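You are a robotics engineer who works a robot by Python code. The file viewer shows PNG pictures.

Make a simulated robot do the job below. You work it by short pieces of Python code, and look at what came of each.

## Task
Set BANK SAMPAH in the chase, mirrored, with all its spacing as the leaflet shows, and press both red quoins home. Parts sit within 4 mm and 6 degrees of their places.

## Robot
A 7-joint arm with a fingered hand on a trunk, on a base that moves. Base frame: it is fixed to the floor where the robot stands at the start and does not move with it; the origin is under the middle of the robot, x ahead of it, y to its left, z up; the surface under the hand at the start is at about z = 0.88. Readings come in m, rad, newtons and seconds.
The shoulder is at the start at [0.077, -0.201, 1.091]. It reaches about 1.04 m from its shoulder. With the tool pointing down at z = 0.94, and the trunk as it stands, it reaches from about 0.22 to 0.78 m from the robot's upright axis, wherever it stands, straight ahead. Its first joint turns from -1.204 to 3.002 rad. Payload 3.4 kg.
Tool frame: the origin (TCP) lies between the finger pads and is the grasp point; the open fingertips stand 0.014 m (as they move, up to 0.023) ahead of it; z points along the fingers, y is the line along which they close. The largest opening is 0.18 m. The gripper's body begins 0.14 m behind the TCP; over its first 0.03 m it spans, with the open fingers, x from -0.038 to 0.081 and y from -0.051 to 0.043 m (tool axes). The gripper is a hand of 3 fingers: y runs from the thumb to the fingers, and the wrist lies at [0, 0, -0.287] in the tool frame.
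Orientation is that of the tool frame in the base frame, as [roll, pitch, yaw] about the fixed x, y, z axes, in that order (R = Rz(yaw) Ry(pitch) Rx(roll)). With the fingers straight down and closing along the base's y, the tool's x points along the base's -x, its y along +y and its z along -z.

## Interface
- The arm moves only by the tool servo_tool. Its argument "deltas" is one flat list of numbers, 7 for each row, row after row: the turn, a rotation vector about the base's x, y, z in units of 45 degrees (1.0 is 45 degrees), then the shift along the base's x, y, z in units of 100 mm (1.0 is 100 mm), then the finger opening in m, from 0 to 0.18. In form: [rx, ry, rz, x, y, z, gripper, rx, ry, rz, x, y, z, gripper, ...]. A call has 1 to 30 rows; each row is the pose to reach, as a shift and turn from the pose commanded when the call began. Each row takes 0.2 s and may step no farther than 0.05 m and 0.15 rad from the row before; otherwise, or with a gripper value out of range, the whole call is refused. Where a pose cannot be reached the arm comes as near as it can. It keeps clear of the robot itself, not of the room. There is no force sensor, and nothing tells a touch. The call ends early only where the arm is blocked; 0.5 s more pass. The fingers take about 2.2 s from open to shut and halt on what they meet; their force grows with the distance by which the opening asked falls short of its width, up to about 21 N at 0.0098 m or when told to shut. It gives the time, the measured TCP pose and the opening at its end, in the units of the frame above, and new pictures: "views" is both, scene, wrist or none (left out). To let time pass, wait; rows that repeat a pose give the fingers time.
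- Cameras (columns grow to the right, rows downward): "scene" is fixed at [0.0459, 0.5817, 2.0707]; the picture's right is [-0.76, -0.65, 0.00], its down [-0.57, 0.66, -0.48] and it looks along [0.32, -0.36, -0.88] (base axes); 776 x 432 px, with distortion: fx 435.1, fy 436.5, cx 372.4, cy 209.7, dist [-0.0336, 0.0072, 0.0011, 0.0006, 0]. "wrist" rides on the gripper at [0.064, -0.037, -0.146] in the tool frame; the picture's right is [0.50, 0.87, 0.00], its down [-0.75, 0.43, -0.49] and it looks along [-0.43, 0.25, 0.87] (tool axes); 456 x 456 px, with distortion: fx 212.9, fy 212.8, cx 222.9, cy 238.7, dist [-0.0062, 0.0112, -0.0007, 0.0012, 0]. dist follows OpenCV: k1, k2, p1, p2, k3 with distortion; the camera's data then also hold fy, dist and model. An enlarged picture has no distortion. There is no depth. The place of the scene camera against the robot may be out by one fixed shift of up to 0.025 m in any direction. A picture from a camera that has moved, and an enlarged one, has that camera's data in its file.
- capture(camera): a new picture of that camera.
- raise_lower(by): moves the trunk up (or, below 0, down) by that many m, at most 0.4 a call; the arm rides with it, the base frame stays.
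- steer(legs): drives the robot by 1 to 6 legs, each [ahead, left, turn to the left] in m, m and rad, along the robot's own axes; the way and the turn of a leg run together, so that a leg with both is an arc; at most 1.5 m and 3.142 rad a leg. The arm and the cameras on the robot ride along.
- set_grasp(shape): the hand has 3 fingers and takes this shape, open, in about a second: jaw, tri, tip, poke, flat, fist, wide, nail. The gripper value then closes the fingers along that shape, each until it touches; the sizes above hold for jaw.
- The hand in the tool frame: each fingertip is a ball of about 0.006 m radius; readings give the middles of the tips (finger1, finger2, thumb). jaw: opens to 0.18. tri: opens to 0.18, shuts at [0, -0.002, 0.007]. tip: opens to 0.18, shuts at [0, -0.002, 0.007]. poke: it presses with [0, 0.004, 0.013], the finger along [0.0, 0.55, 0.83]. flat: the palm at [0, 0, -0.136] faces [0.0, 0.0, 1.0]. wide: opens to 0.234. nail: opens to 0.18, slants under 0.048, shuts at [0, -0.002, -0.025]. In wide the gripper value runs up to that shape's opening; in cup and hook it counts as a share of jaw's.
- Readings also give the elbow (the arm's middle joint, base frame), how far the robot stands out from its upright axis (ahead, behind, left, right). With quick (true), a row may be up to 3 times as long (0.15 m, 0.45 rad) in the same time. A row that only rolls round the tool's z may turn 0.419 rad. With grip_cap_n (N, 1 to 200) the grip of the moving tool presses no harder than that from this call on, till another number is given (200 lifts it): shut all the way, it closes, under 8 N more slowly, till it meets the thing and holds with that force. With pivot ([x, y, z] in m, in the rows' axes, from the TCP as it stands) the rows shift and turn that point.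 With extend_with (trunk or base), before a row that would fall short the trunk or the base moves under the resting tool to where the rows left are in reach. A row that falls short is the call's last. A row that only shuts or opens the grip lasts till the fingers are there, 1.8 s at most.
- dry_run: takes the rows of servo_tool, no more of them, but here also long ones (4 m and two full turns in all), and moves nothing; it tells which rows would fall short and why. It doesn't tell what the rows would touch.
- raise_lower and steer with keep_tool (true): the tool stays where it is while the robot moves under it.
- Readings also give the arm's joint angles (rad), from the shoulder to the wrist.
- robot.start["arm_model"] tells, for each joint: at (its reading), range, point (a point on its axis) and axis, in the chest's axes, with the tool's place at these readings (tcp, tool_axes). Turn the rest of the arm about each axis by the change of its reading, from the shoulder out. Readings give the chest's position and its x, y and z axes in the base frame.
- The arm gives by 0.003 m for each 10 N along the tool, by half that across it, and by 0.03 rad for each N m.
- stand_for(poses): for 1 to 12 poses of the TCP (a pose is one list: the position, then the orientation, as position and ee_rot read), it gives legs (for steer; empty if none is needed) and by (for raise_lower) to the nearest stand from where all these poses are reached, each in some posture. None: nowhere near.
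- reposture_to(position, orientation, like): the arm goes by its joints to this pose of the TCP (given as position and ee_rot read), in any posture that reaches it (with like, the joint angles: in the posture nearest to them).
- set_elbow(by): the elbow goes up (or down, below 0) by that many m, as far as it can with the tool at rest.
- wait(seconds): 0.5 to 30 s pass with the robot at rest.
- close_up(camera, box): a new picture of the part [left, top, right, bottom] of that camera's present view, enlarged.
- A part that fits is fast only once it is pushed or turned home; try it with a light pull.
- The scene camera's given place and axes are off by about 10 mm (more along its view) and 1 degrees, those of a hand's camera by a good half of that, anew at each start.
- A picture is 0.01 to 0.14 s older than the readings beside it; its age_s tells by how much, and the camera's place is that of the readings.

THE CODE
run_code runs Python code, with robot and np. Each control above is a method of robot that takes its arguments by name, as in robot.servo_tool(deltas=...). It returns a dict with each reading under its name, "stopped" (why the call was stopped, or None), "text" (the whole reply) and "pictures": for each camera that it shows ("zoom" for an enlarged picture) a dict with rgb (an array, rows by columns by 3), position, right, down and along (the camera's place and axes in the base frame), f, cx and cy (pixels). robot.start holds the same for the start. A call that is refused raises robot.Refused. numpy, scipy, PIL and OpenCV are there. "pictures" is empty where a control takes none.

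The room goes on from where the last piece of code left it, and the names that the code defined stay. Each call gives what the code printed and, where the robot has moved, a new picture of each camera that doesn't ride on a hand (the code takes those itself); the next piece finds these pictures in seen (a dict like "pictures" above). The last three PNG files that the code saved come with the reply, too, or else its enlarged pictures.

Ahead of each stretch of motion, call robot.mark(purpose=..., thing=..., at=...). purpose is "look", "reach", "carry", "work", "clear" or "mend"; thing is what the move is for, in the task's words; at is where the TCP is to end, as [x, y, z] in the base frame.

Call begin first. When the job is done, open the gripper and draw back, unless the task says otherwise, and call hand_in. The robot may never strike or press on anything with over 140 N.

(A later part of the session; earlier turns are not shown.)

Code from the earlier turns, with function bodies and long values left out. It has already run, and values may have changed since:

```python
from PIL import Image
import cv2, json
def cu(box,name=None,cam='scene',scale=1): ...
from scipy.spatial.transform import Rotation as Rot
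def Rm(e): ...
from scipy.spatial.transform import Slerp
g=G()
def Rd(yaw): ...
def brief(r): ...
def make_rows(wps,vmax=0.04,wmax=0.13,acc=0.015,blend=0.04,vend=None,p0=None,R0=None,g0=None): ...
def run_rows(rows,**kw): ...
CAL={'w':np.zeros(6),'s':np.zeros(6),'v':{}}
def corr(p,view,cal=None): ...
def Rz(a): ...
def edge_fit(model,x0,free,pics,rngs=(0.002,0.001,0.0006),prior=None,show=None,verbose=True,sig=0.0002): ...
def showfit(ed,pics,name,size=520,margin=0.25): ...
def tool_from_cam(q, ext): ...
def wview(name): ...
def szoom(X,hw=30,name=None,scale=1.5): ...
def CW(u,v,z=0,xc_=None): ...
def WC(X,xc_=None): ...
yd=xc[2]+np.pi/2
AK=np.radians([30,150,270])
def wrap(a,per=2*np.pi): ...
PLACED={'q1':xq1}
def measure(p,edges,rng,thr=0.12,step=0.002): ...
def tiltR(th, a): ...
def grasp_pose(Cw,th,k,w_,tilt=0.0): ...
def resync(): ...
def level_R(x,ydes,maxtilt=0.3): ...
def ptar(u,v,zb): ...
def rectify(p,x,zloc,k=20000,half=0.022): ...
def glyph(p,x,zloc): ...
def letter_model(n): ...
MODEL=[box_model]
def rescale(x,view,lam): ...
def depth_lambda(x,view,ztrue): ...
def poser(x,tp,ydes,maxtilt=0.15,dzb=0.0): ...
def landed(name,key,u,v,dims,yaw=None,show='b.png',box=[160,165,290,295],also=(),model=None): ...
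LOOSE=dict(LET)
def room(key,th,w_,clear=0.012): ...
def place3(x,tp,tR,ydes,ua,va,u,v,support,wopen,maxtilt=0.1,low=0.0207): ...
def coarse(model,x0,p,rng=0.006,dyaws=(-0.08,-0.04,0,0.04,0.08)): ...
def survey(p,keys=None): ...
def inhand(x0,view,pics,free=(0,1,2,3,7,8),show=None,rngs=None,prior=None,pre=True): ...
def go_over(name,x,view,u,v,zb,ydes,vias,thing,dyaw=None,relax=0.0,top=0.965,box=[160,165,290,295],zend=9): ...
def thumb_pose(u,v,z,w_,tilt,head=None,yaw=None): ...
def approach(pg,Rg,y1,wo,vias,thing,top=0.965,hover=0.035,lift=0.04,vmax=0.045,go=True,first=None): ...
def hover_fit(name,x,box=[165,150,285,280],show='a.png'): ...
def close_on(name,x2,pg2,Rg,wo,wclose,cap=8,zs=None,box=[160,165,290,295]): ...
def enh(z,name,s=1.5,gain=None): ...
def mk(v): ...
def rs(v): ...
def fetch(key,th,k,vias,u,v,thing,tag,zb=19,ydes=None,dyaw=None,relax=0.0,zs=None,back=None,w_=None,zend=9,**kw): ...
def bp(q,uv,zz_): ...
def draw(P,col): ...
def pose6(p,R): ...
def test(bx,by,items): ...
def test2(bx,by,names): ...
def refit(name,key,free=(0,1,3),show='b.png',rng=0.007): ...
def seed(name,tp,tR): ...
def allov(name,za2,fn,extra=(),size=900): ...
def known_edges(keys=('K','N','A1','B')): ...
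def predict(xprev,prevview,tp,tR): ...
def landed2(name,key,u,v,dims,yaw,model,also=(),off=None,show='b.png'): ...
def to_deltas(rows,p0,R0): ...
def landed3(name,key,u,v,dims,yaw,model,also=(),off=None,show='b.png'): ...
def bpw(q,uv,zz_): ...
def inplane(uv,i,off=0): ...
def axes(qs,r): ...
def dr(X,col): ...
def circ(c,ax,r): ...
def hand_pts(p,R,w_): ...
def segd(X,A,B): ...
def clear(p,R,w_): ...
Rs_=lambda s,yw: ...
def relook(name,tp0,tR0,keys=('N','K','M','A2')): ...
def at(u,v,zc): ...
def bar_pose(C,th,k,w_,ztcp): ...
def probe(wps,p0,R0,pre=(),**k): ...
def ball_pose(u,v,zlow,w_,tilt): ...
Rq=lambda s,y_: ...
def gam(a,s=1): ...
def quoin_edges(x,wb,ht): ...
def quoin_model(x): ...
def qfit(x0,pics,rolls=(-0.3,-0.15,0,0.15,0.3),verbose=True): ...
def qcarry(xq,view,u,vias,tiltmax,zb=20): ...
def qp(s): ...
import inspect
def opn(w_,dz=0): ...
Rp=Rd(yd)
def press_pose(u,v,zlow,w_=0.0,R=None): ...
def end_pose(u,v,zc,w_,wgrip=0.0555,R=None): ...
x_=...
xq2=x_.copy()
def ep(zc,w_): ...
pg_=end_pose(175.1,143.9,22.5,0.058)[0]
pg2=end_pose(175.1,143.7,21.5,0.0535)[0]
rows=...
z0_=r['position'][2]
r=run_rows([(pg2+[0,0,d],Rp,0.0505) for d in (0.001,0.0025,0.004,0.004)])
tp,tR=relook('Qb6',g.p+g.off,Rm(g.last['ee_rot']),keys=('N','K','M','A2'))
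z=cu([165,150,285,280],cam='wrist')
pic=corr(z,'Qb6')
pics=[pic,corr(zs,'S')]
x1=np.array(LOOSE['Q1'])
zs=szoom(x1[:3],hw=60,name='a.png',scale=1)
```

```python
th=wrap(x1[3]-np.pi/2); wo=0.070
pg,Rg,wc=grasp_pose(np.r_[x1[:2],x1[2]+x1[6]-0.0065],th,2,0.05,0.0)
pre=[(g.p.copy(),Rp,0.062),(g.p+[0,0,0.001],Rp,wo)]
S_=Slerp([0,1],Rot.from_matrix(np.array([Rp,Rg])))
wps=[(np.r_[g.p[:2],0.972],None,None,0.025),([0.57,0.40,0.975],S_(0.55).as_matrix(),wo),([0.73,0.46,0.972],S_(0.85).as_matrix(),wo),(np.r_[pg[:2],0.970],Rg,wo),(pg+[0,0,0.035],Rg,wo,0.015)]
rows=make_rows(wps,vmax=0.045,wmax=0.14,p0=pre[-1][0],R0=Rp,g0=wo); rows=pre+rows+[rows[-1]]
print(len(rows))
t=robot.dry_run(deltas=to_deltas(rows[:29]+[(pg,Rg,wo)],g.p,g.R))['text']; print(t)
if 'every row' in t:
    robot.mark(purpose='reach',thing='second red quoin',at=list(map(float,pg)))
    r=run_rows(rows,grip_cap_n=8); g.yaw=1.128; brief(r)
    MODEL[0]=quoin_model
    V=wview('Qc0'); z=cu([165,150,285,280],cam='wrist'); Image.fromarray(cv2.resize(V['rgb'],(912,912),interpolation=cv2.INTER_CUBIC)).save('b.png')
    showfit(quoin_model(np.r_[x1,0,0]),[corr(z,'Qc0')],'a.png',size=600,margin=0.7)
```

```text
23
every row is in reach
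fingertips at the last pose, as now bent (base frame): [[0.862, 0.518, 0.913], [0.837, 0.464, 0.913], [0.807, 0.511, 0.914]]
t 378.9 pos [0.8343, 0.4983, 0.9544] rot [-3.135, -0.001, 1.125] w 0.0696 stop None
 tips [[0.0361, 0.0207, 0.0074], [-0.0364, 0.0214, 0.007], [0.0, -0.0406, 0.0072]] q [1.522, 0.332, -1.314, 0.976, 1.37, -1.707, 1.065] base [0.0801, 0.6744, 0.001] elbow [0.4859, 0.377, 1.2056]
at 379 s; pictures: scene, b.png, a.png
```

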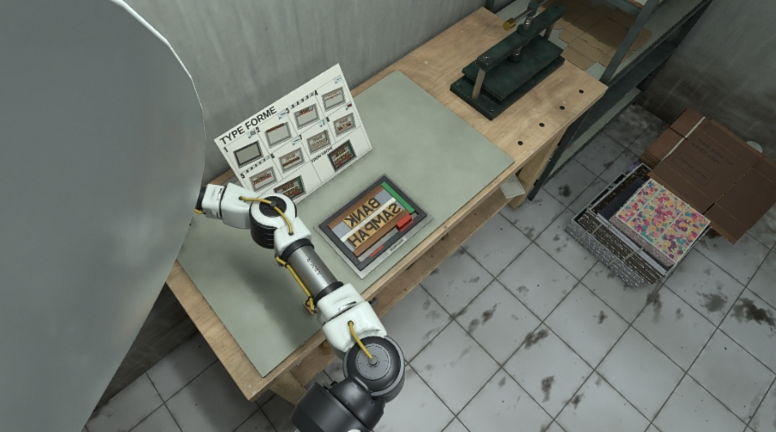

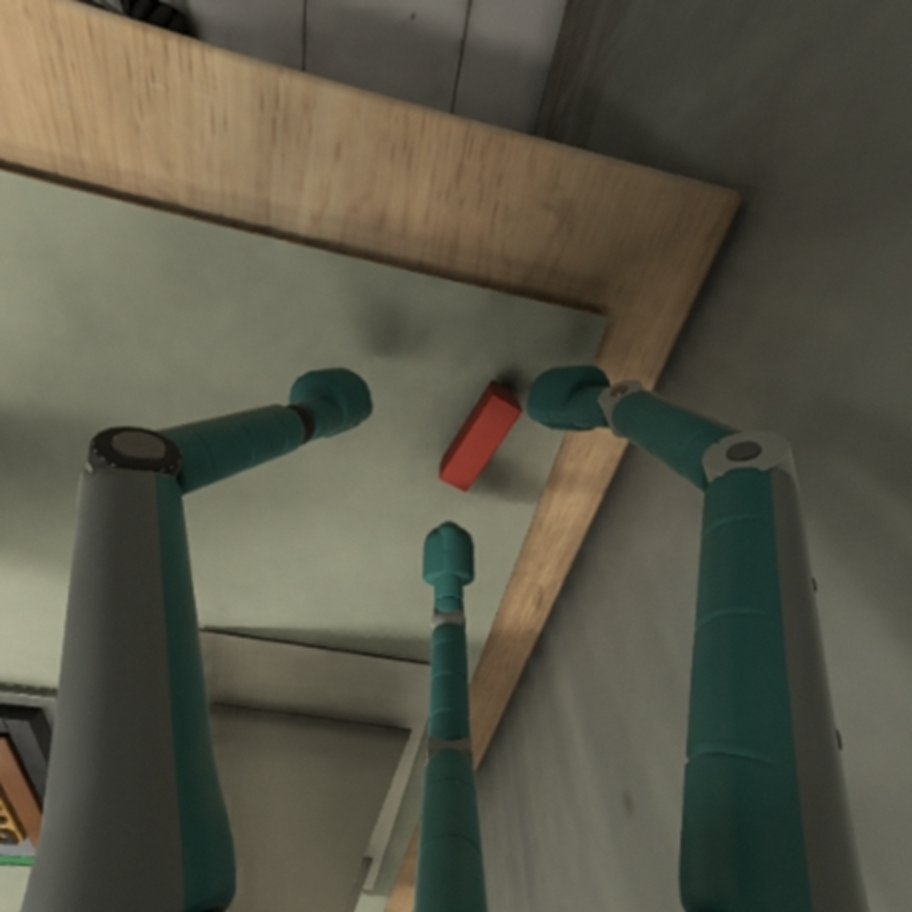

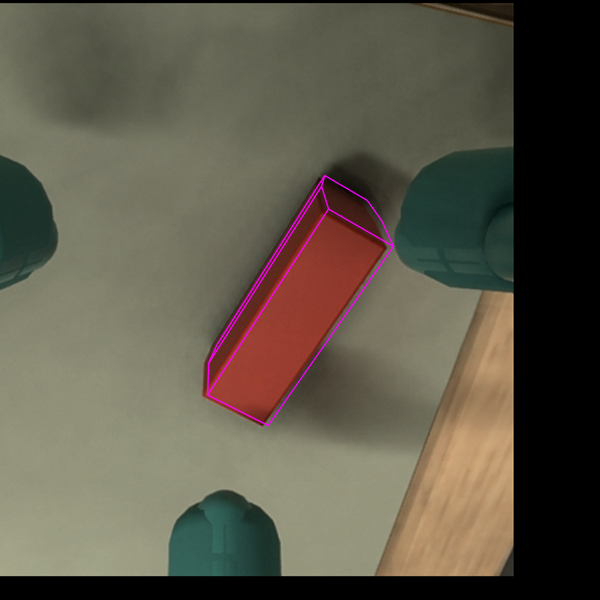

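```python
x2=edge_fit(quoin_model,np.r_[x1,0,0],(0,1,3),[corr(z,'Qc0')],rngs=(0.0025,0.0015,0.001,0.0006),prior=[.01,.01,.1],verbose=False)
x3=edge_fit(quoin_model,x2,(0,1,2,3),[corr(z,'Qc0')],rngs=(0.001,0.0006),prior=[.01,.01,.005,.1],verbose=False)
tp,tR=tool_from_cam(corr(V,'Qc0'),CAL['w']); print('fit-known',(x2[:7]-x1)[:4],(x3[:7]-x1)[:4],'tp-cmd',tp-g.p,Rot.from_matrix(tR@g.R.T).as_rotvec())
showfit(quoin_model(x2),[corr(z,'Qc0')],'a.png',size=500,margin=0.7)
zs=cu([318,172,438,282],'b.png',scale=1.8)
zs=cu([325,175,425,265]); survey(corr(zs,'S'))
```

```text
fit-known [-0.0013 -0.0005  0.      0.0044] [-0.0012 -0.0006 -0.0004  0.004 ] tp-cmd [-0.0005  0.0015 -0.0009] [ 0.0038  0.0052 -0.0033]
q1 [22.8 40.8] 0.003 | bar1 [106.3  10.4] 0.001 | q2 [188.   40.7] -0.001 | N [89.8 40.6] 0.013 | K [60.1 40.5] -0.004 | A1 [119.2  40.6] -0.004 | B [150.5  40.5] 0.008 | reg [105.3  67.8] 0.001 | t1 [ 6.3 94.1] 0.002 | P [87.4 94.5] 0.004 | H [27.1 94.6] 0.002 | A3 [56.5 94.6] 0.001 | M [120.1  94.5] 0.003 | A2 [153.   94.5] 0.000 | S [182.7  94.6] 0.001 | t2 [204.5  94. ] -0.000 | bar2 [106.4 124.3] -0.000 | green [220.2  69. ] -0.015 | Q2 [174.8 144.4] 0.000 |
at 379 s; pictures: a.png, b.png
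```

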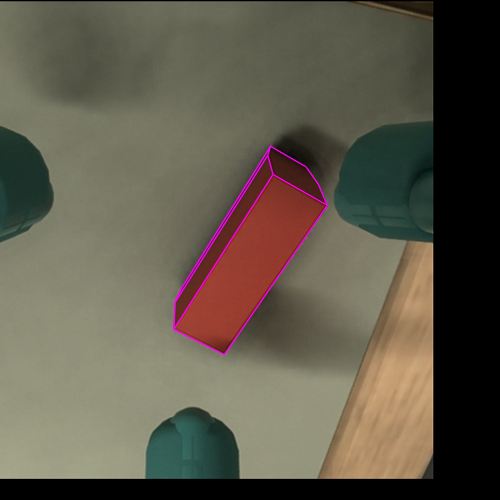

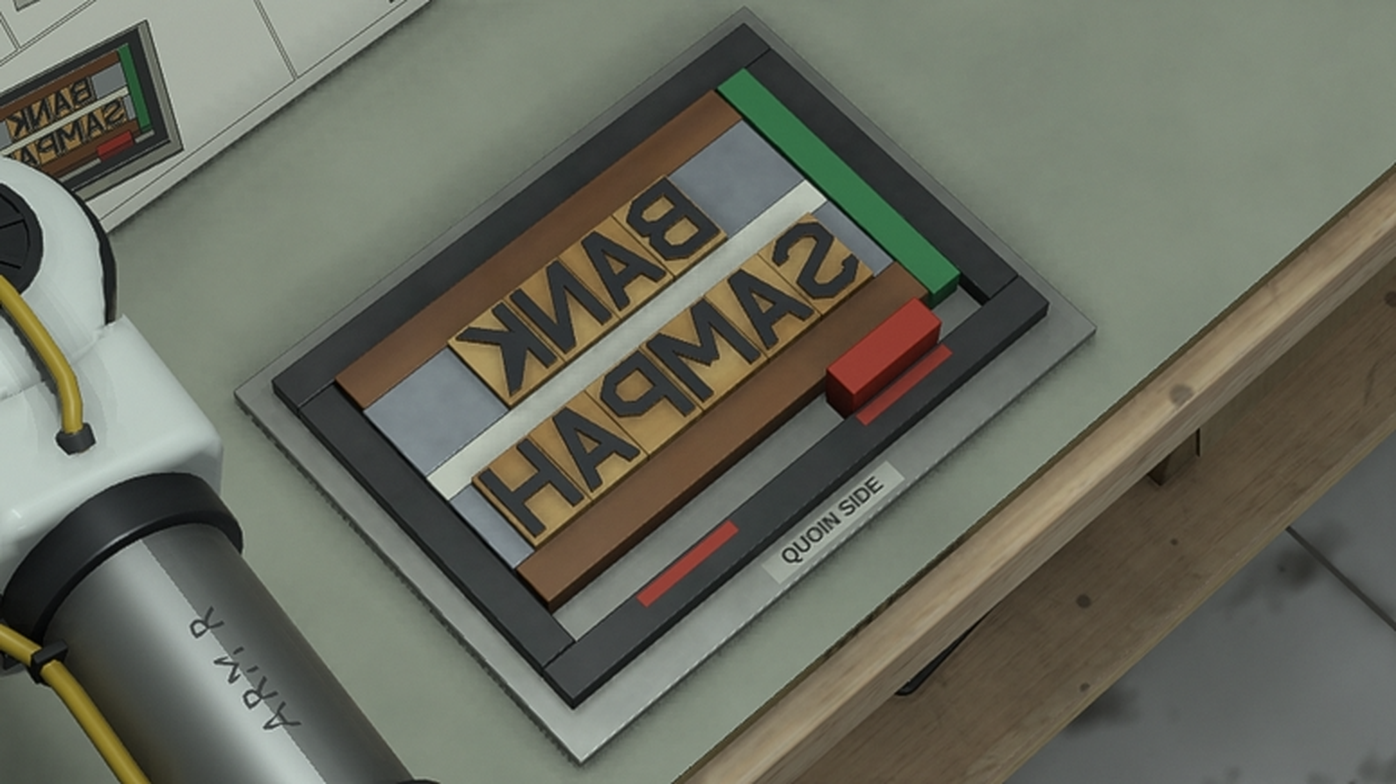

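```python
offq=tp-g.p; th=wrap(x2[3]-np.pi/2); Rg=Rd(th+AK[2]+0.003); Cw=np.r_[x2[:2],x2[2]+x2[6]-0.0058]
def gq(yf,dz,w_): return (Cw-Rg@np.array([0,yf,0.0138])-offq+[0,0,dz],Rg,w_)
print(gq(0.0175,0,0.06)[0],pg,g.p)
rows=[gq(0.0175,0.030,0.070),gq(0.0178,0.020,0.070),gq(0.018,0.010,0.070),gq(0.018,0.003,0.070),gq(0.018,0.0,0.066),gq(0.0178,0,0.061),gq(0.0172,0,0.056),gq(0.0164,0,0.0505),gq(0.0162,0,0.0505),gq(0.0162,0,0.0505)]
robot.mark(purpose='reach',thing='second red quoin',at=list(map(float,rows[-1][0])))
r=run_rows(rows); brief(r)
V=wview('Qc1'); z=cu([165,150,285,280],cam='wrist'); xh=qfit(x2,[corr(z,'Qc1')],rolls=(-0.15,0,0.15)); print(xh-x2)
showfit(quoin_model(xh),[corr(z,'Qc1')],'a.png',size=500,margin=0.7)
```

```text
[0.8337 0.4948 0.9254] [0.8352 0.4966 0.921 ] [0.8352 0.4966 0.956 ]
t 382.2 pos [0.8349, 0.4935, 0.9251] rot [-3.134, 0.001, 1.133] w 0.0525 stop None
 tips [[0.0292, 0.0183, 0.0076], [-0.0285, 0.0176, 0.008], [-0.0004, -0.033, 0.0071]] q [1.497, 0.344, -1.351, 0.981, 1.379, -1.658, 1.052] base [0.08, 0.6744, 0.001] elbow [0.4824, 0.3734, 1.1881]
-0.15 128 [ 0.8462  0.4863  0.8896 -1.9972  0.05    0.016   0.0279 -0.2347  0.0063]
0 101 [ 0.8448  0.4903  0.8875 -1.9826  0.05    0.016   0.0279  0.0249  0.0713]
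0.15 41 [ 0.8427  0.4885  0.8908 -1.9968  0.05    0.016   0.0279  0.2287  0.0135]
[-0.003  -0.0025  0.001   0.0121  0.      0.      0.     -0.2347  0.0063]
at 382 s; pictures: scene, a.png
```

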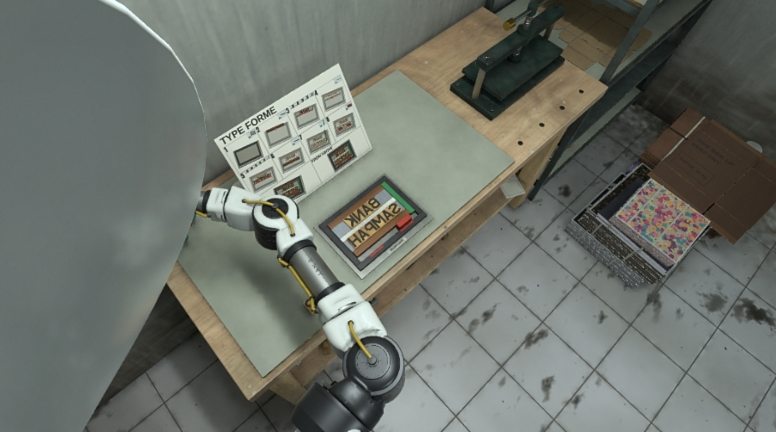

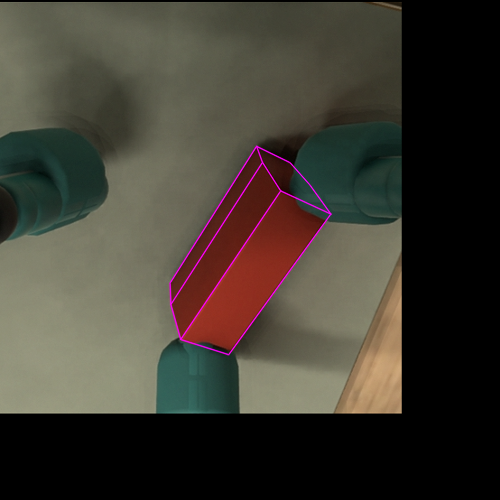

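```python
tp,tR=tool_from_cam(corr(V,'Qc1'),CAL['w'])
dR=level_R(xh,yd-np.pi,0.04); cb=np.r_[xh[:2],xh[2]+xh[6]/2]
pt=CW(54.7,143.0,21+xh[6]*500)+dR@(tp-cb)-np.array([0.0002,0.001,-0.0008]); R1=dR@g.R
print('final',pt,Rot.from_matrix(R1).as_euler('xyz'),'wrist dist',np.linalg.norm(pt+R1@[0,0,-0.287]-[0.111,0.469,1.225]))
pts=[np.r_[g.p[:2],0.968],np.array([0.73,0.455,0.978]),np.array([0.58,0.385,0.980]),np.r_[pt[:2]+[0.004,0],0.978]]
L=np.r_[0,np.cumsum([np.linalg.norm(b-a) for a,b in zip(pts,pts[1:])])]; S_=Slerp([0,1],Rot.from_matrix(np.array([g.R,R1])))
wps=[(pts[0],None,None,0.018)]+[(p_,S_(fi).as_matrix(),None) for p_,fi in zip(pts[1:],(L/L[-1])[1:])]+[(pt,R1,None,0.012)]
rows=make_rows(wps,vmax=0.042,wmax=0.13); rows+=[rows[-1]]
print(len(rows),min(np.linalg.norm(p_+R_@[0,0,-0.287]-[0.111,0.469,1.225]) for p_,R_,_ in rows))
fl=poser(xh,tp,yd-np.pi,0.04)
t=robot.dry_run(deltas=to_deltas(rows[:29]+[(pt-[0,0,0.018],R1,g.grip)],g.p,g.R))['text']; print(t)
```

```text
final [0.3513 0.1793 0.9544] [3.1016 0.0007 1.4268] wrist dist 0.3681146879259806
21 0.3681146879259806
every row is in reach
fingertips at the last pose, as now bent (base frame): [[0.372, 0.205, 0.929], [0.364, 0.149, 0.929], [0.32, 0.185, 0.928]]
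at 382 s; pictures: scene
```

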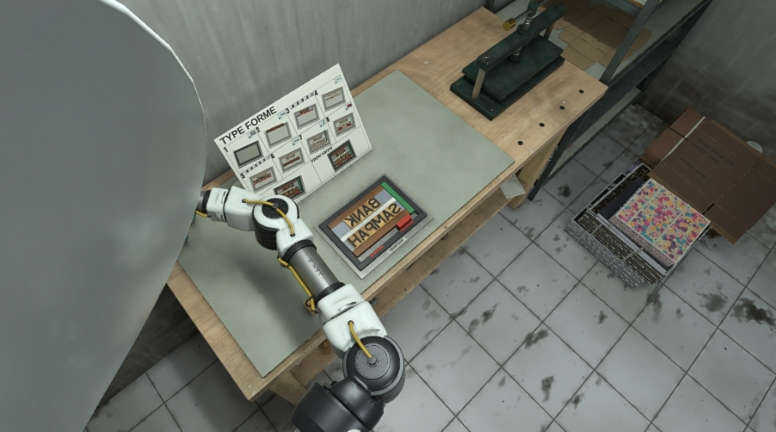

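```python
robot.mark(purpose='carry',thing='second red quoin',at=list(map(float,pt-[0,0,0.018])))
r=run_rows(rows[:3]); brief(r)
V2=wview('Qc2'); z=cu([165,150,285,280],cam='wrist')
tp2,tR2=tool_from_cam(corr(V2,'Qc2'),CAL['w']); xp=predict(xh,'Qc1',tp2,tR2)
xh2=edge_fit(quoin_model,xp,(0,1,2,3,7,8),[corr(z,'Qc2')],rngs=(0.002,0.001,0.0006),prior=[.01,.01,.003,.1,.3,.1],verbose=False); n=len(measure(corr(z,'Qc2'),quoin_model(xh2),0.0004)); print(n,xh2,xh2-xp)
showfit(quoin_model(xh2),[corr(z,'Qc2')],'b.png',size=500,margin=0.7)
if n>90 and np.linalg.norm((xh2-xp)[:3])<0.004:
    r=run_rows(rows[3:]); g.yaw=1.427; brief(r)
    tp,tR=relook('Qc3',g.p+[0,0.001,-0.0008],Rm(g.last['ee_rot']),keys=('N','K','M','A2'))
    z=cu([165,150,285,280],cam='wrist'); xp=predict(xh2,'Qc2',tp,tR); print('pred',WC(xp[:3]),xp[3]-yd+np.pi,xp[7:])
    xh=edge_fit(quoin_model,xp,(0,1,2,3,7,8),[corr(z,'Qc3')],rngs=(0.002,0.001,0.0006),prior=[.01,.01,.003,.1,.3,.1],verbose=False); print('fit',WC(xh[:3]),xh[3]-yd+np.pi,xh[7:],len(measure(corr(z,'Qc3'),quoin_model(xh),0.0004)))
    showfit(quoin_model(xh),[corr(z,'Qc3')],'a.png',size=600,margin=0.7)
```

```text
t 383.5 pos [0.8247, 0.4906, 0.968] rot [3.14, 0.001, 1.144] w 0.0519 stop None
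 tips [[0.0284, 0.0161, 0.0073], [-0.0279, 0.0148, 0.007], [-0.0004, -0.033, 0.0071]] q [1.536, 0.387, -1.318, 1.072, 1.391, -1.728, 1.087] base [0.0801, 0.6744, 0.001] elbow [0.4804, 0.3556, 1.2083]
129 [ 0.8363  0.4817  0.9312 -1.9915  0.05    0.016   0.0279 -0.1758 -0.0084] [-0.0016  0.0003 -0.0001 -0.0044  0.      0.      0.      0.0514 -0.0127]
t 388.2 pos [0.3519, 0.1801, 0.9539] rot [3.107, 0.003, 1.423] w 0.0518 stop None
 tips [[0.0284, 0.0161, 0.0073], [-0.0288, 0.0163, 0.0071], [-0.0004, -0.033, 0.0071]] q [1.33, 2.023, -1.321, 2.494, 1.611, -1.443, 0.63] base [0.08, 0.6744, 0.001] elbow [-0.0221, 0.1135, 1.2765]
Qc3 n 831 med 0.35 [ 0.0022 -0.0002  0.0005  0.0018 -0.0042 -0.0021] tcp [0.3523 0.1796 0.9537] -cmd [ 0.001   0.0003 -0.0007] [-0.0014  0.0088 -0.0015]
pred [ 55.744  143.6955  21.0122] -0.005192755490090573 [-0.145  -0.0104]
fit [ 55.252  143.5389  21.9722] 0.0021640016203035017 [-0.1346 -0.009 ] 128
at 388 s; pictures: scene, b.png, a.png
```

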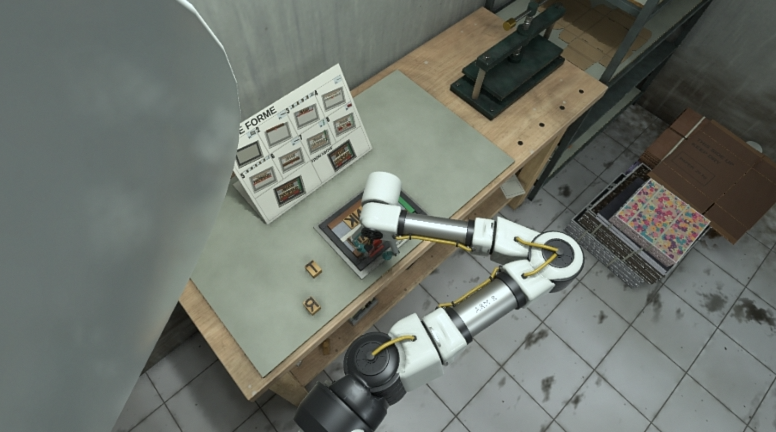

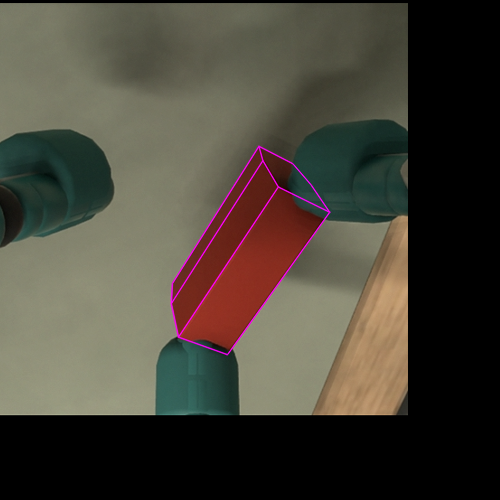

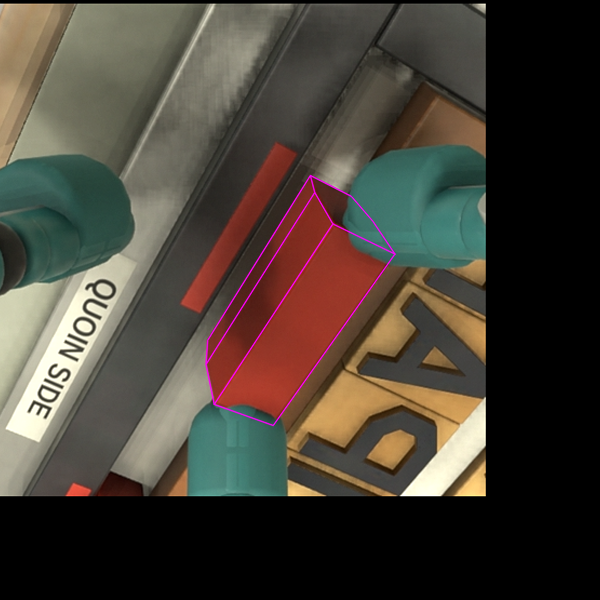

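```python
f=poser(xh,tp,yd-np.pi,maxtilt=0.0)
p_,R_,_=f(54.7,143.4,3); print([np.round(WC(p_+(tp-g.p)+R_@(np.array(t)+[0,0,0.0065])),1) for t in g.last['fingertips']])
rows=[f(54.9,143.4,19),f(54.7,143.4,14),f(54.7,143.4,9),f(54.7,143.4,5),f(54.7,143.4,3.2),f(54.7,143.4,3.2)]
robot.mark(purpose='carry',thing='second red quoin',at=list(map(float,rows[-1][0])))
p_prev=g.p.copy(); tp_prev,tR_prev=tp.copy(),tR.copy(); xh_prev=xh.copy()
r=run_rows(rows); brief(r)
tp,tR=relook('Qc4',tp_prev+(g.p-p_prev),tR_prev,keys=('N','K','M','A2'))
xp=predict(xh_prev,'Qc3',tp,tR); print('pred',WC(xp[:3]),xp[3],xp[7:])
z=cu([165,150,285,280],cam='wrist'); pic=corr(z,'Qc4')
xh=edge_fit(quoin_model,xp,(0,1,2,3,7,8),[pic],rngs=(0.002,0.001,0.0006),prior=[.01,.01,.003,.1,.3,.1],verbose=False); c_=WC(xh[:3]); print('fit',c_,xh[3],xh[7:])
showfit(quoin_model(xh),[pic],'b.png',size=500,margin=0.7)
if abs(c_[0]-54.7)<2 and abs(c_[1]-143.4)<1.8 and c_[2]<5 and abs(xh[7])<0.22:
    p0=g.p.copy(); R0=g.R.copy(); w0=g.grip
    def opn(w_,dz=0): return (p0-R0@np.array([0,(w_-w0)/4,0])*np.array([1,1,0])+[0,0,dz],R0,w_)
    rows=[opn(0.056),opn(0.062),opn(0.068),opn(0.070),opn(0.070,0.003),opn(0.070,0.010),opn(0.070,0.018),opn(0.070,0.022),opn(0.070,0.023)]
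    robot.mark(purpose='clear',thing='second red quoin',at=list(map(float,rows[-1][0])))
    tp_prev,tR_prev=tp.copy(),tR.copy()
    r=run_rows(rows,grip_cap_n=8); brief(r)
    tp,tR=relook('Qc5',tp_prev+(g.p-p0),tR_prev,keys=('N','K','M','A2'))
    z=cu([165,150,285,280],cam='wrist'); pic=corr(z,'Qc5')
    xq=qfit(np.r_[CW(54.7,143.5,0),xh[3],xh[4:7],0,0],[pic],rolls=(-0.15,0,0.15)); print('fit',WC(xq[:3]),xq[3]-yd+np.pi,xq[7:])
    showfit(quoin_model(xq),[pic],'a.png',size=600,margin=0.7)
```

```text
[array([ 25.3, 140.4,  25.2]), array([ 82.5, 140.9,  25.5]), array([ 53.6, 189.8,  23.5])]
t 389.7 pos [0.3516, 0.1823, 0.9376] rot [3.103, 0.004, 1.424] w 0.0518 stop None
 tips [[0.0251, 0.0161, 0.0063], [-0.0271, 0.0172, 0.007], [-0.0004, -0.033, 0.0071]] q [1.304, 2.021, -1.367, 2.498, 1.559, -1.391, 0.639] base [0.0801, 0.6744, 0.001] elbow [-0.0171, 0.1115, 1.2782]
Qc4 n 788 med 0.31 [ 0.002  -0.0004 -0.0007 -0.0012  0.0005 -0.0006] tcp [0.3524 0.1806 0.9362] -cmd [0.0009 0.0007 0.0006] [-0.0037  0.0022  0.0011]
pred [ 54.2757 143.4038   4.5364] -1.7029282206921432 [-0.1278 -0.0104]
fit [ 55.1609 141.8667   7.4968] -1.7127927999451498 [-0.3548 -0.    ]
at 390 s; pictures: scene, b.png
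```

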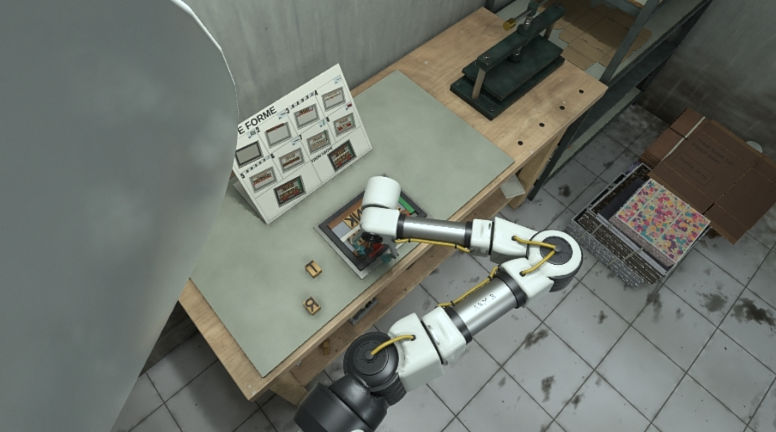

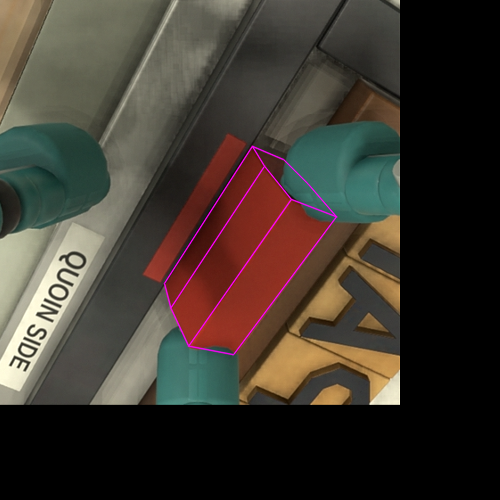

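```python
z=cu([180,160,270,260],cam='wrist'); Image.fromarray(z['rgb']).resize((810,900),Image.LANCZOS).save('a.png')
zs=szoom(CW(54.7,143,15),hw=22,name='b.png',scale=1.4)
pics=[corr(z,'Qc4'),corr(zs,'S')]
x_=edge_fit(quoin_model,xh,(0,1,2,3,7,8),pics,rngs=(0.0015,0.001,0.0006),prior=[.01,.01,.003,.1,.3,.1],verbose=False); print(WC(x_[:3]),x_[3]-yd+np.pi,x_[7:])
showfit(quoin_model(x_),[pics[1]],'c.png',size=700,margin=0.5)
for e in quoin_model(x_)[:5]+quoin_model(x_)[9:14]: print(np.round(WC(e[0]),1),np.round(WC(e[1]),1))
```

```text
[ 55.117  141.9122   7.3369] -0.010291121637949097 [-0.3743  0.004 ]
[ 30.2 144.   37.3] [ 80.2 144.5  37.1]
[ 30.2 144.   37.3] [ 30.3 129.1  31.4]
[ 30.  152.2  10.6] [ 80.  152.8  10.4]
[ 30.  152.2  10.6] [ 30.1 141.3   6.2]
[ 30.  149.8  22.5] [ 80.  150.3  22.3]
[ 30.3 129.1  31.4] [ 80.3 129.6  31.2]
[ 80.2 144.5  37.1] [ 80.3 129.6  31.2]
[ 30.1 141.3   6.2] [ 80.1 141.8   6. ]
[ 80.  152.8  10.4] [ 80.1 141.8   6. ]
[ 30.2 134.9  16.6] [ 80.2 135.4  16.4]
at 390 s; pictures: a.png, b.png, c.png
```

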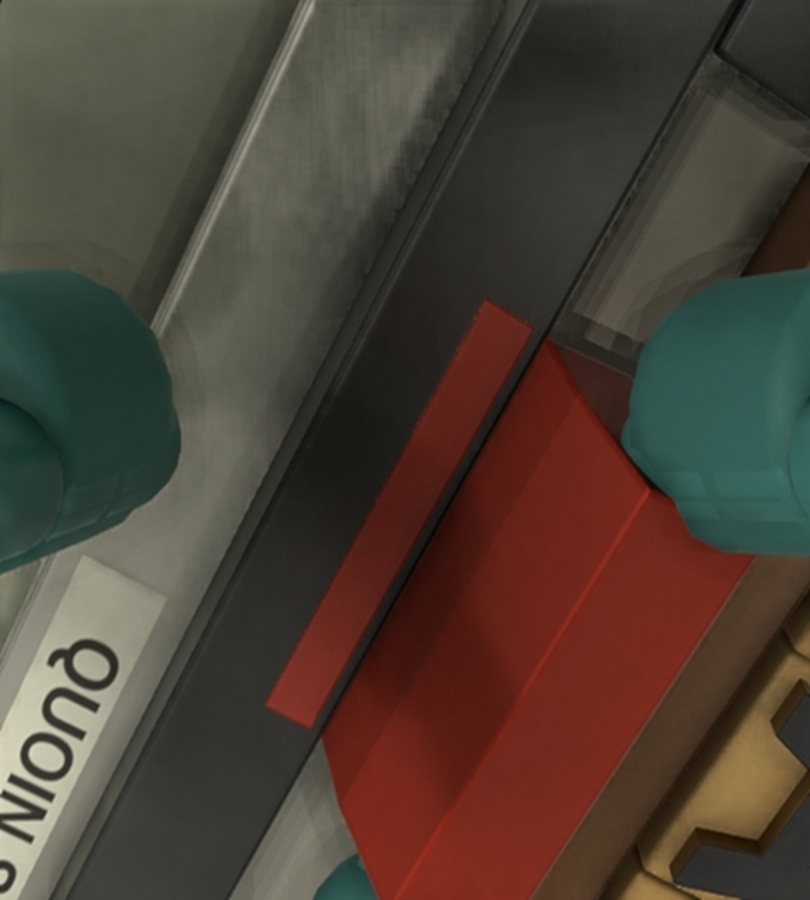

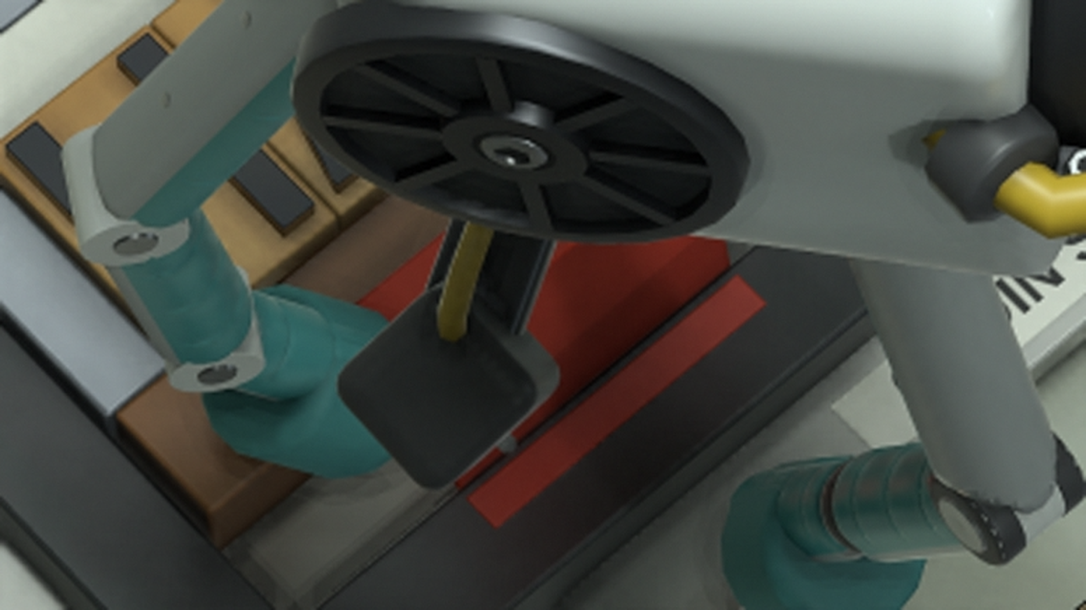

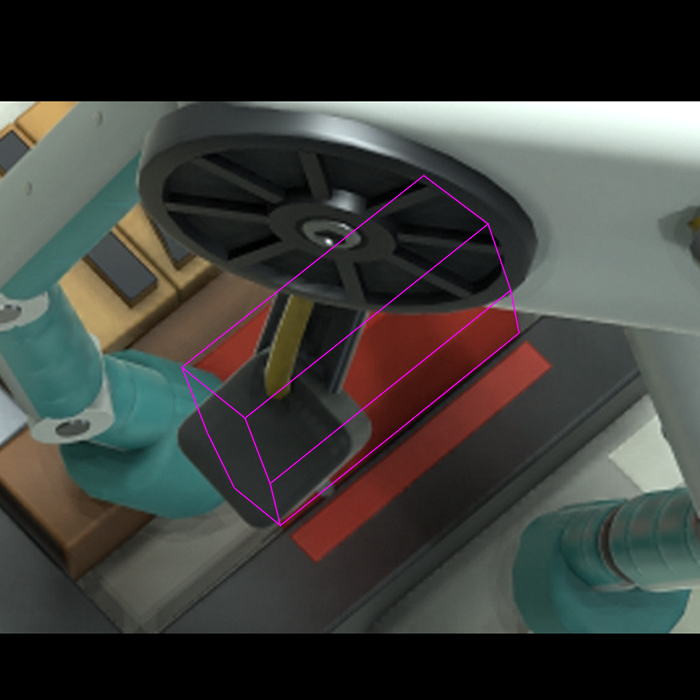

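```python
xh=x_.copy(); print([ (j['range']) for j in robot.start['arm_model']['joints']] if 'joints' in robot.start['arm_model'] else robot.start['arm_model'])
p0=g.p.copy(); R0=g.R.copy(); gr=g.grip
def rel(du,dv,dz): return (p0+(CW(54.7+du,143+dv,dz)-CW(54.7,143,0)),R0,gr)
rows=[rel(0,0,2.5),rel(1,1,7),rel(5,5,9.5),rel(11,11,9.5),rel(15,14,8),rel(16,14.5,5.5),rel(16,14.8,4),rel(16,16,3.2),rel(16,18,2.6),rel(16,20,2.0),rel(16,21.5,1.4),rel(16,22,1.0),rel(16,22,1.0)]
print(min(np.linalg.norm(p_+R_@[0,0,-0.287]-[0.111,0.469,1.225]) for p_,R_,_ in rows))
t=robot.dry_run(deltas=to_deltas(rows,g.p,g.R))['text']; print(t)
if 'every row' in t:
    robot.mark(purpose='mend',thing='second red quoin',at=list(map(float,rows[-1][0])))
    tp_prev,tR_prev=tp.copy(),tR.copy(); xh_prev=xh.copy()
    r=run_rows(rows); brief(r); print(np.array(r['position'])-g.p)
    tp,tR=relook('Qc6',tp_prev+(g.p-p0),tR_prev,keys=('N','K','M','A2'))
    xp=predict(xh_prev,'Qc4',tp,tR); print('pred',WC(xp[:3]),xp[3],xp[7:])
    z=cu([165,150,285,280],cam='wrist'); pic=corr(z,'Qc6')
    xh=qfit(np.r_[CW(71,162,10.7),xp[3:7],0,0],[pic],rolls=(-0.4,-0.25,-0.12,0,0.1)); print('fit',WC(xh[:3]),xh[3]-yd+np.pi,xh[7:])
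    showfit(quoin_model(xh),[pic],'a.png',size=600,margin=0.7); Image.fromarray(z['rgb']).save('b.png')
```

```text
{'at': [2.46842, -0.4105, -1.02852, 1.26083, 2.1478, -1.92213, 0.38519], 'range': [[-1.15192, 2.96706], [-0.40143, 2.56563], [-2.56563, 2.56563], [0.03491, 2.51327], [-2.86234, 2.86234], [-2.00713, 2.00713], [-3.00197, 3.00197]], 'point': [[0.0164, -0.1262, 0.0001], [0.0164, -0.2011, 0.0001], [0.0821, -0.155, 0.083], [0.2157, -0.0223, 0.2783], [0.1921, 0.081, 0.3304], [0.1525, 0.316, 0.4075], [0.1632, 0.3161, 0.3536]], 'axis': [[0.0, -1.0, -0.0001], [0.7838, 0.0001, -0.621], [0.5694, 0.399, 0.7187], [-0.5435, -0.4732, 0.6933], [-0.4137, 0.8697, 0.2693], [0.9086, 0.3759, 0.1821], [0.196, 0.0011, -0.9806]], 'slides': [False, False, False, False, False, False, False], 'tcp': [0.2088, 0.3163, 0.1259], 'tool_axes': [[-0.9806, -0.0002, -0.196], [-0.0004, 1.0, 0.001], [0.196, 0.0011, -0.9806]]}
0.3635840185509745
every row is in reach
fingertips at the last pose, as now bent (base frame): [[0.347, 0.191, 0.93], [0.34, 0.139, 0.93], [0.296, 0.173, 0.928]]
t 392.7 pos [0.3288, 0.1695, 0.9391] rot [3.101, 0.004, 1.424] w 0.0513 stop None
 tips [[0.0269, 0.0164, 0.0066], [-0.0278, 0.0155, 0.0064], [-0.0004, -0.033, 0.0071]] q [1.321, 2.1, -1.391, 2.506, 1.567, -1.377, 0.569] base [0.08, 0.6744, 0.001] elbow [-0.044, 0.1246, 1.283]
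[0.0013 0.0025 0.0025]
Qc6 n 741 med 0.30 [ 0.0015 -0.0014  0.0007 -0.0008  0.0005 -0.0017] tcp [0.3286 0.1676 0.9379] -cmd [0.0011 0.0006 0.0013] [-0.0046  0.0003  0.0014]
pred [ 71.2271 163.7179   9.1216] -1.7153659378435815 [-0.3723  0.0034]
-0.4 89 [ 0.3395  0.1704  0.921  -1.6987  0.05    0.016   0.0279 -0.2011  0.017 ]
-0.25 114 [ 0.3407  0.1685  0.915  -1.6944  0.05    0.016   0.0279 -0.1655  0.0403]
-0.12 108 [ 0.3411  0.1669  0.9139 -1.7404  0.05    0.016   0.0279 -0.1559 -0.0594]
0 125 [ 0.3457  0.1633  0.9058 -1.7187  0.05    0.016   0.0279 -0.0258 -0.0075]
0.1 98 [ 0.3359  0.1691  0.9204 -1.7194  0.05    0.016   0.0279  0.073  -0.043 ]
fit [ 71.2061 161.9273   9.4695] -0.013244526701466697 [-0.0258 -0.0075]
at 393 s; pictures: scene, a.png, b.png
```

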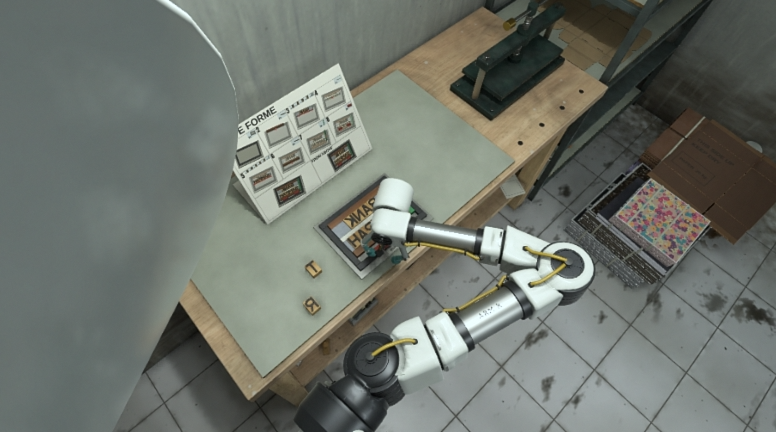

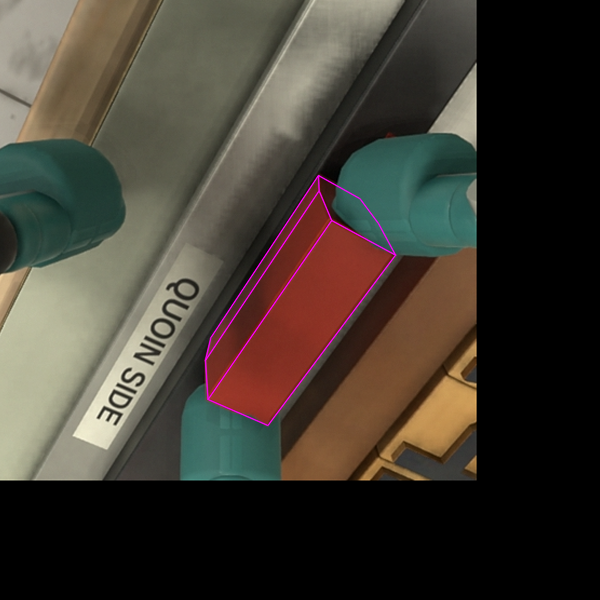

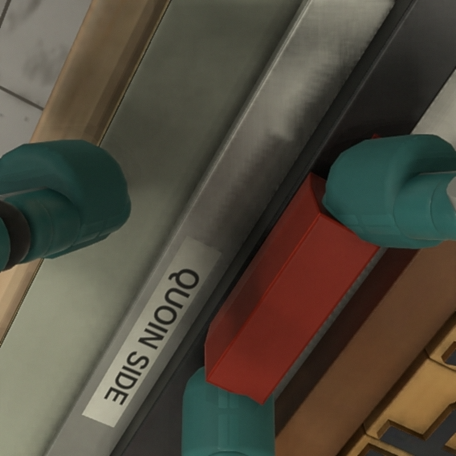

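```python
xh=edge_fit(quoin_model,np.r_[CW(71.2,162,10.4),xh[3:7],0,0],(0,1,3,7,8),[pic],rngs=(0.001,0.0006),prior=[.01,.01,.1,.3,.1],verbose=False); print(WC(xh[:3]),xh[3]-yd+np.pi,xh[7:])
f=poser(xh,tp,yd-np.pi,maxtilt=0.0,dzb=0.0012)
rows=[f(71,162,13),f(69,160,17),f(63,153,19),f(57,146.5,18.5),f(54.9,144.4,17),f(54.8,144.2,16.2),f(54.8,144.2,16.2)]
t=robot.dry_run(deltas=to_deltas(rows,g.p,g.R))['text']; print(t)
if 'every row' in t:
    robot.mark(purpose='carry',thing='second red quoin',at=list(map(float,f(54.7,143.5,2)[0])))
    p0=g.p.copy(); tp_prev,tR_prev=tp.copy(),tR.copy(); xh_prev=xh.copy()
    r=run_rows(rows); brief(r); print(np.array(r['position'])-g.p)
    tp,tR=relook('Qc7',tp_prev+(g.p-p0)-[0,0,0.001],tR_prev,keys=('N','K','M','A2'))
    xp=predict(xh_prev,'Qc6',tp,tR); print('pred',WC(xp[:3]),xp[3]-yd+np.pi,xp[7:])
    z=cu([165,150,285,280],cam='wrist'); pic=corr(z,'Qc7')
    xh=edge_fit(quoin_model,xp,(0,1,2,3,7,8),[pic],rngs=(0.002,0.001,0.0006),prior=[.01,.01,.003,.1,.3,.1],verbose=False); print('fit',WC(xh[:3]),xh[3]-yd+np.pi,xh[7:],len(measure(pic,quoin_model(xh),0.0004)))
    showfit(quoin_model(xh),[pic],'a.png',size=600,margin=0.7); Image.fromarray(z['rgb']).save('b.png')
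```

```text
[ 70.8463 162.2632  10.4   ] -0.011410109641765143 [-0.0224 -0.0025]
every row is in reach
fingertips at the last pose, as now bent (base frame): [[0.367, 0.206, 0.937], [0.36, 0.152, 0.937], [0.316, 0.185, 0.935]]
t 394.5 pos [0.3472, 0.1813, 0.9432] rot [3.102, 0.005, 1.434] w 0.051 stop None
 tips [[0.0269, 0.0164, 0.0066], [-0.0278, 0.0155, 0.0064], [-0.0004, -0.033, 0.0071]] q [1.311, 2.037, -1.349, 2.505, 1.578, -1.403, 0.621] base [0.0801, 0.6745, 0.001] elbow [-0.0224, 0.1141, 1.2817]
[-0.0003  0.001  -0.0004]
Qc7 n 829 med 0.31 [ 0.0006 -0.0018  0.0008 -0.0006  0.0008  0.0003] tcp [0.3483 0.1803 0.9427] -cmd [ 0.0007  0.0001 -0.0009] [-0.0036  0.0009 -0.001 ]
pred [ 55.4077 144.4929  15.1162] -0.002449649787977126 [-0.0232 -0.0016]
fit [ 54.9048 145.8712  15.9171] 0.004546658302550632 [-0.0812  0.0076] 116
at 395 s; pictures: scene, a.png, b.png
```

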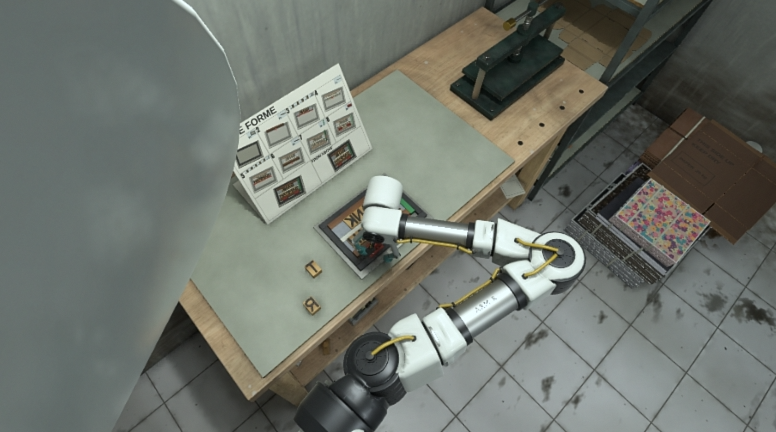

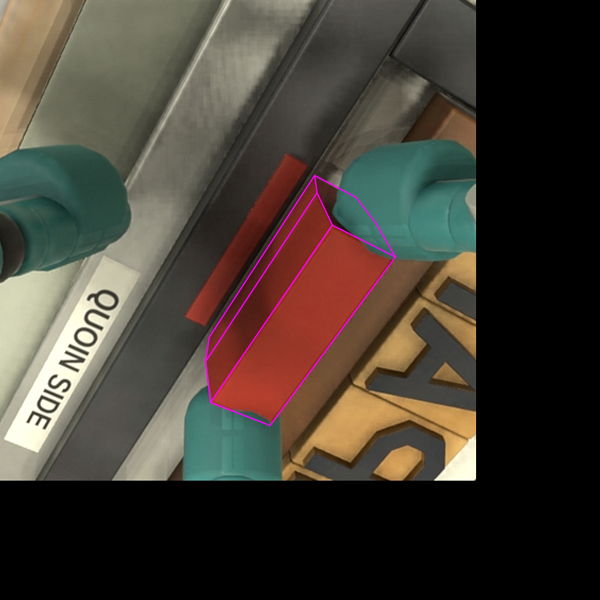

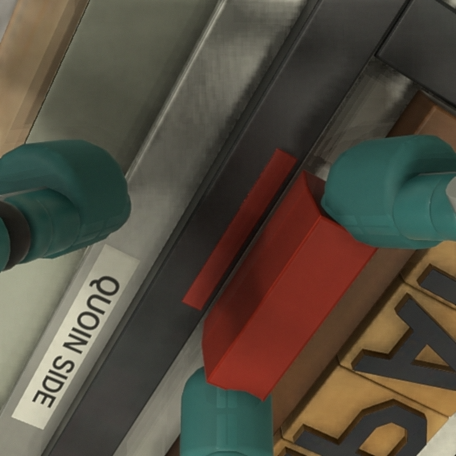

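```python
def qlook(name,prev,p0,tp_prev,tR_prev,xh_prev,show='a.png'):
    tp,tR=relook(name,tp_prev+(g.p-p0),tR_prev,keys=('N','K','M','A2'))
    xp=predict(xh_prev,prev,tp,tR); print('pred',WC(xp[:3]),round(xp[3]-yd+np.pi,3),xp[7:])
    z=cu([165,150,285,280],cam='wrist'); pic=corr(z,name)
    xh=edge_fit(quoin_model,xp,(0,1,2,3,7,8),[pic],rngs=(0.002,0.001,0.0006),prior=[.01,.01,.002,.1,.3,.1],verbose=False); print('fit',WC(xh[:3]),round(xh[3]-yd+np.pi,3),xh[7:],len(measure(pic,quoin_model(xh),0.0004)))
    showfit(quoin_model(xh),[pic],show,size=600,margin=0.7); return xh,tp,tR
f=poser(xh,tp,yd-np.pi,maxtilt=0.0)
rows=[f(54.8,144.3,15.8),f(54.7,142.9,14.6),f(54.7,142.4,13.2),f(54.7,142.4,12.6)]
p0=g.p.copy(); r=run_rows(rows); brief(r)
xh,tp,tR=qlook('Qc8','Qc7',p0,tp,tR,xh,'b.png')
c_=WC(xh[:3]); foot=c_[1]-14*xh[7]; print('foot centre v',foot)
if abs(foot-143.5)<1.6:
    f=poser(xh,tp,yd-np.pi,maxtilt=0.0); vc=143.3+14*xh[7]
    rows=[f(54.7,vc,11.5),f(54.7,vc,9.8),f(54.7,vc+0.3,7.5),f(54.7,vc+0.7,5),f(54.7,vc+1.0,3),f(54.7,vc+1.0,2.5)]
    p0=g.p.copy(); r=run_rows(rows); brief(r)
    xh,tp,tR=qlook('Qc9','Qc8',p0,tp,tR,xh)
```

```text
t 395.7 pos [0.352, 0.1823, 0.9402] rot [3.102, 0.005, 1.434] w 0.0511 stop None
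 tips [[0.0284, 0.0143, 0.0068], [-0.0278, 0.0155, 0.0064], [-0.0004, -0.033, 0.0071]] q [1.306, 2.023, -1.353, 2.499, 1.571, -1.4, 0.628] base [0.08, 0.6744, 0.001] elbow [-0.0197, 0.1124, 1.2814]
Qc8 n 795 med 0.29 [ 0.0002 -0.0011  0.0012 -0.0024  0.0005 -0.0004] tcp [0.3522 0.1808 0.94  ] -cmd [ 0.0011  0.0007 -0.0003] [-0.0036  0.0006  0.0031]
pred [ 53.9398 142.0838  13.2722] 0.004 [-0.0809  0.0077]
fit [ 53.8091 142.1316  12.7424] 0.021 [-0.0842 -0.0033] 122
foot centre v 143.31108402572832
t 397.3 pos [0.3496, 0.1805, 0.9305] rot [3.104, 0.001, 1.407] w 0.0502 stop None
 tips [[0.0264, 0.0161, 0.0083], [-0.0281, 0.0153, 0.0075], [-0.0004, -0.033, 0.0071]] q [1.33, 2.018, -1.421, 2.496, 1.531, -1.384, 0.654] base [0.0801, 0.6744, 0.001] elbow [-0.0166, 0.1091, 1.2757]
Qc9 n 649 med 0.84 [ 0.0068 -0.007   0.0053 -0.0223 -0.0127 -0.0051] tcp [0.3535 0.1802 0.9248] -cmd [ 0.0036  0.0005 -0.0053] [-0.0269  0.0087 -0.0045]
pred [ 55.1052 140.7879  -2.5573] -0.008 [-0.0889 -0.0276]
fit [ 53.8032 141.7373  -0.5   ] -0.02 [-0.0991  0.0088] 121
at 397 s; pictures: scene, b.png, a.png
```

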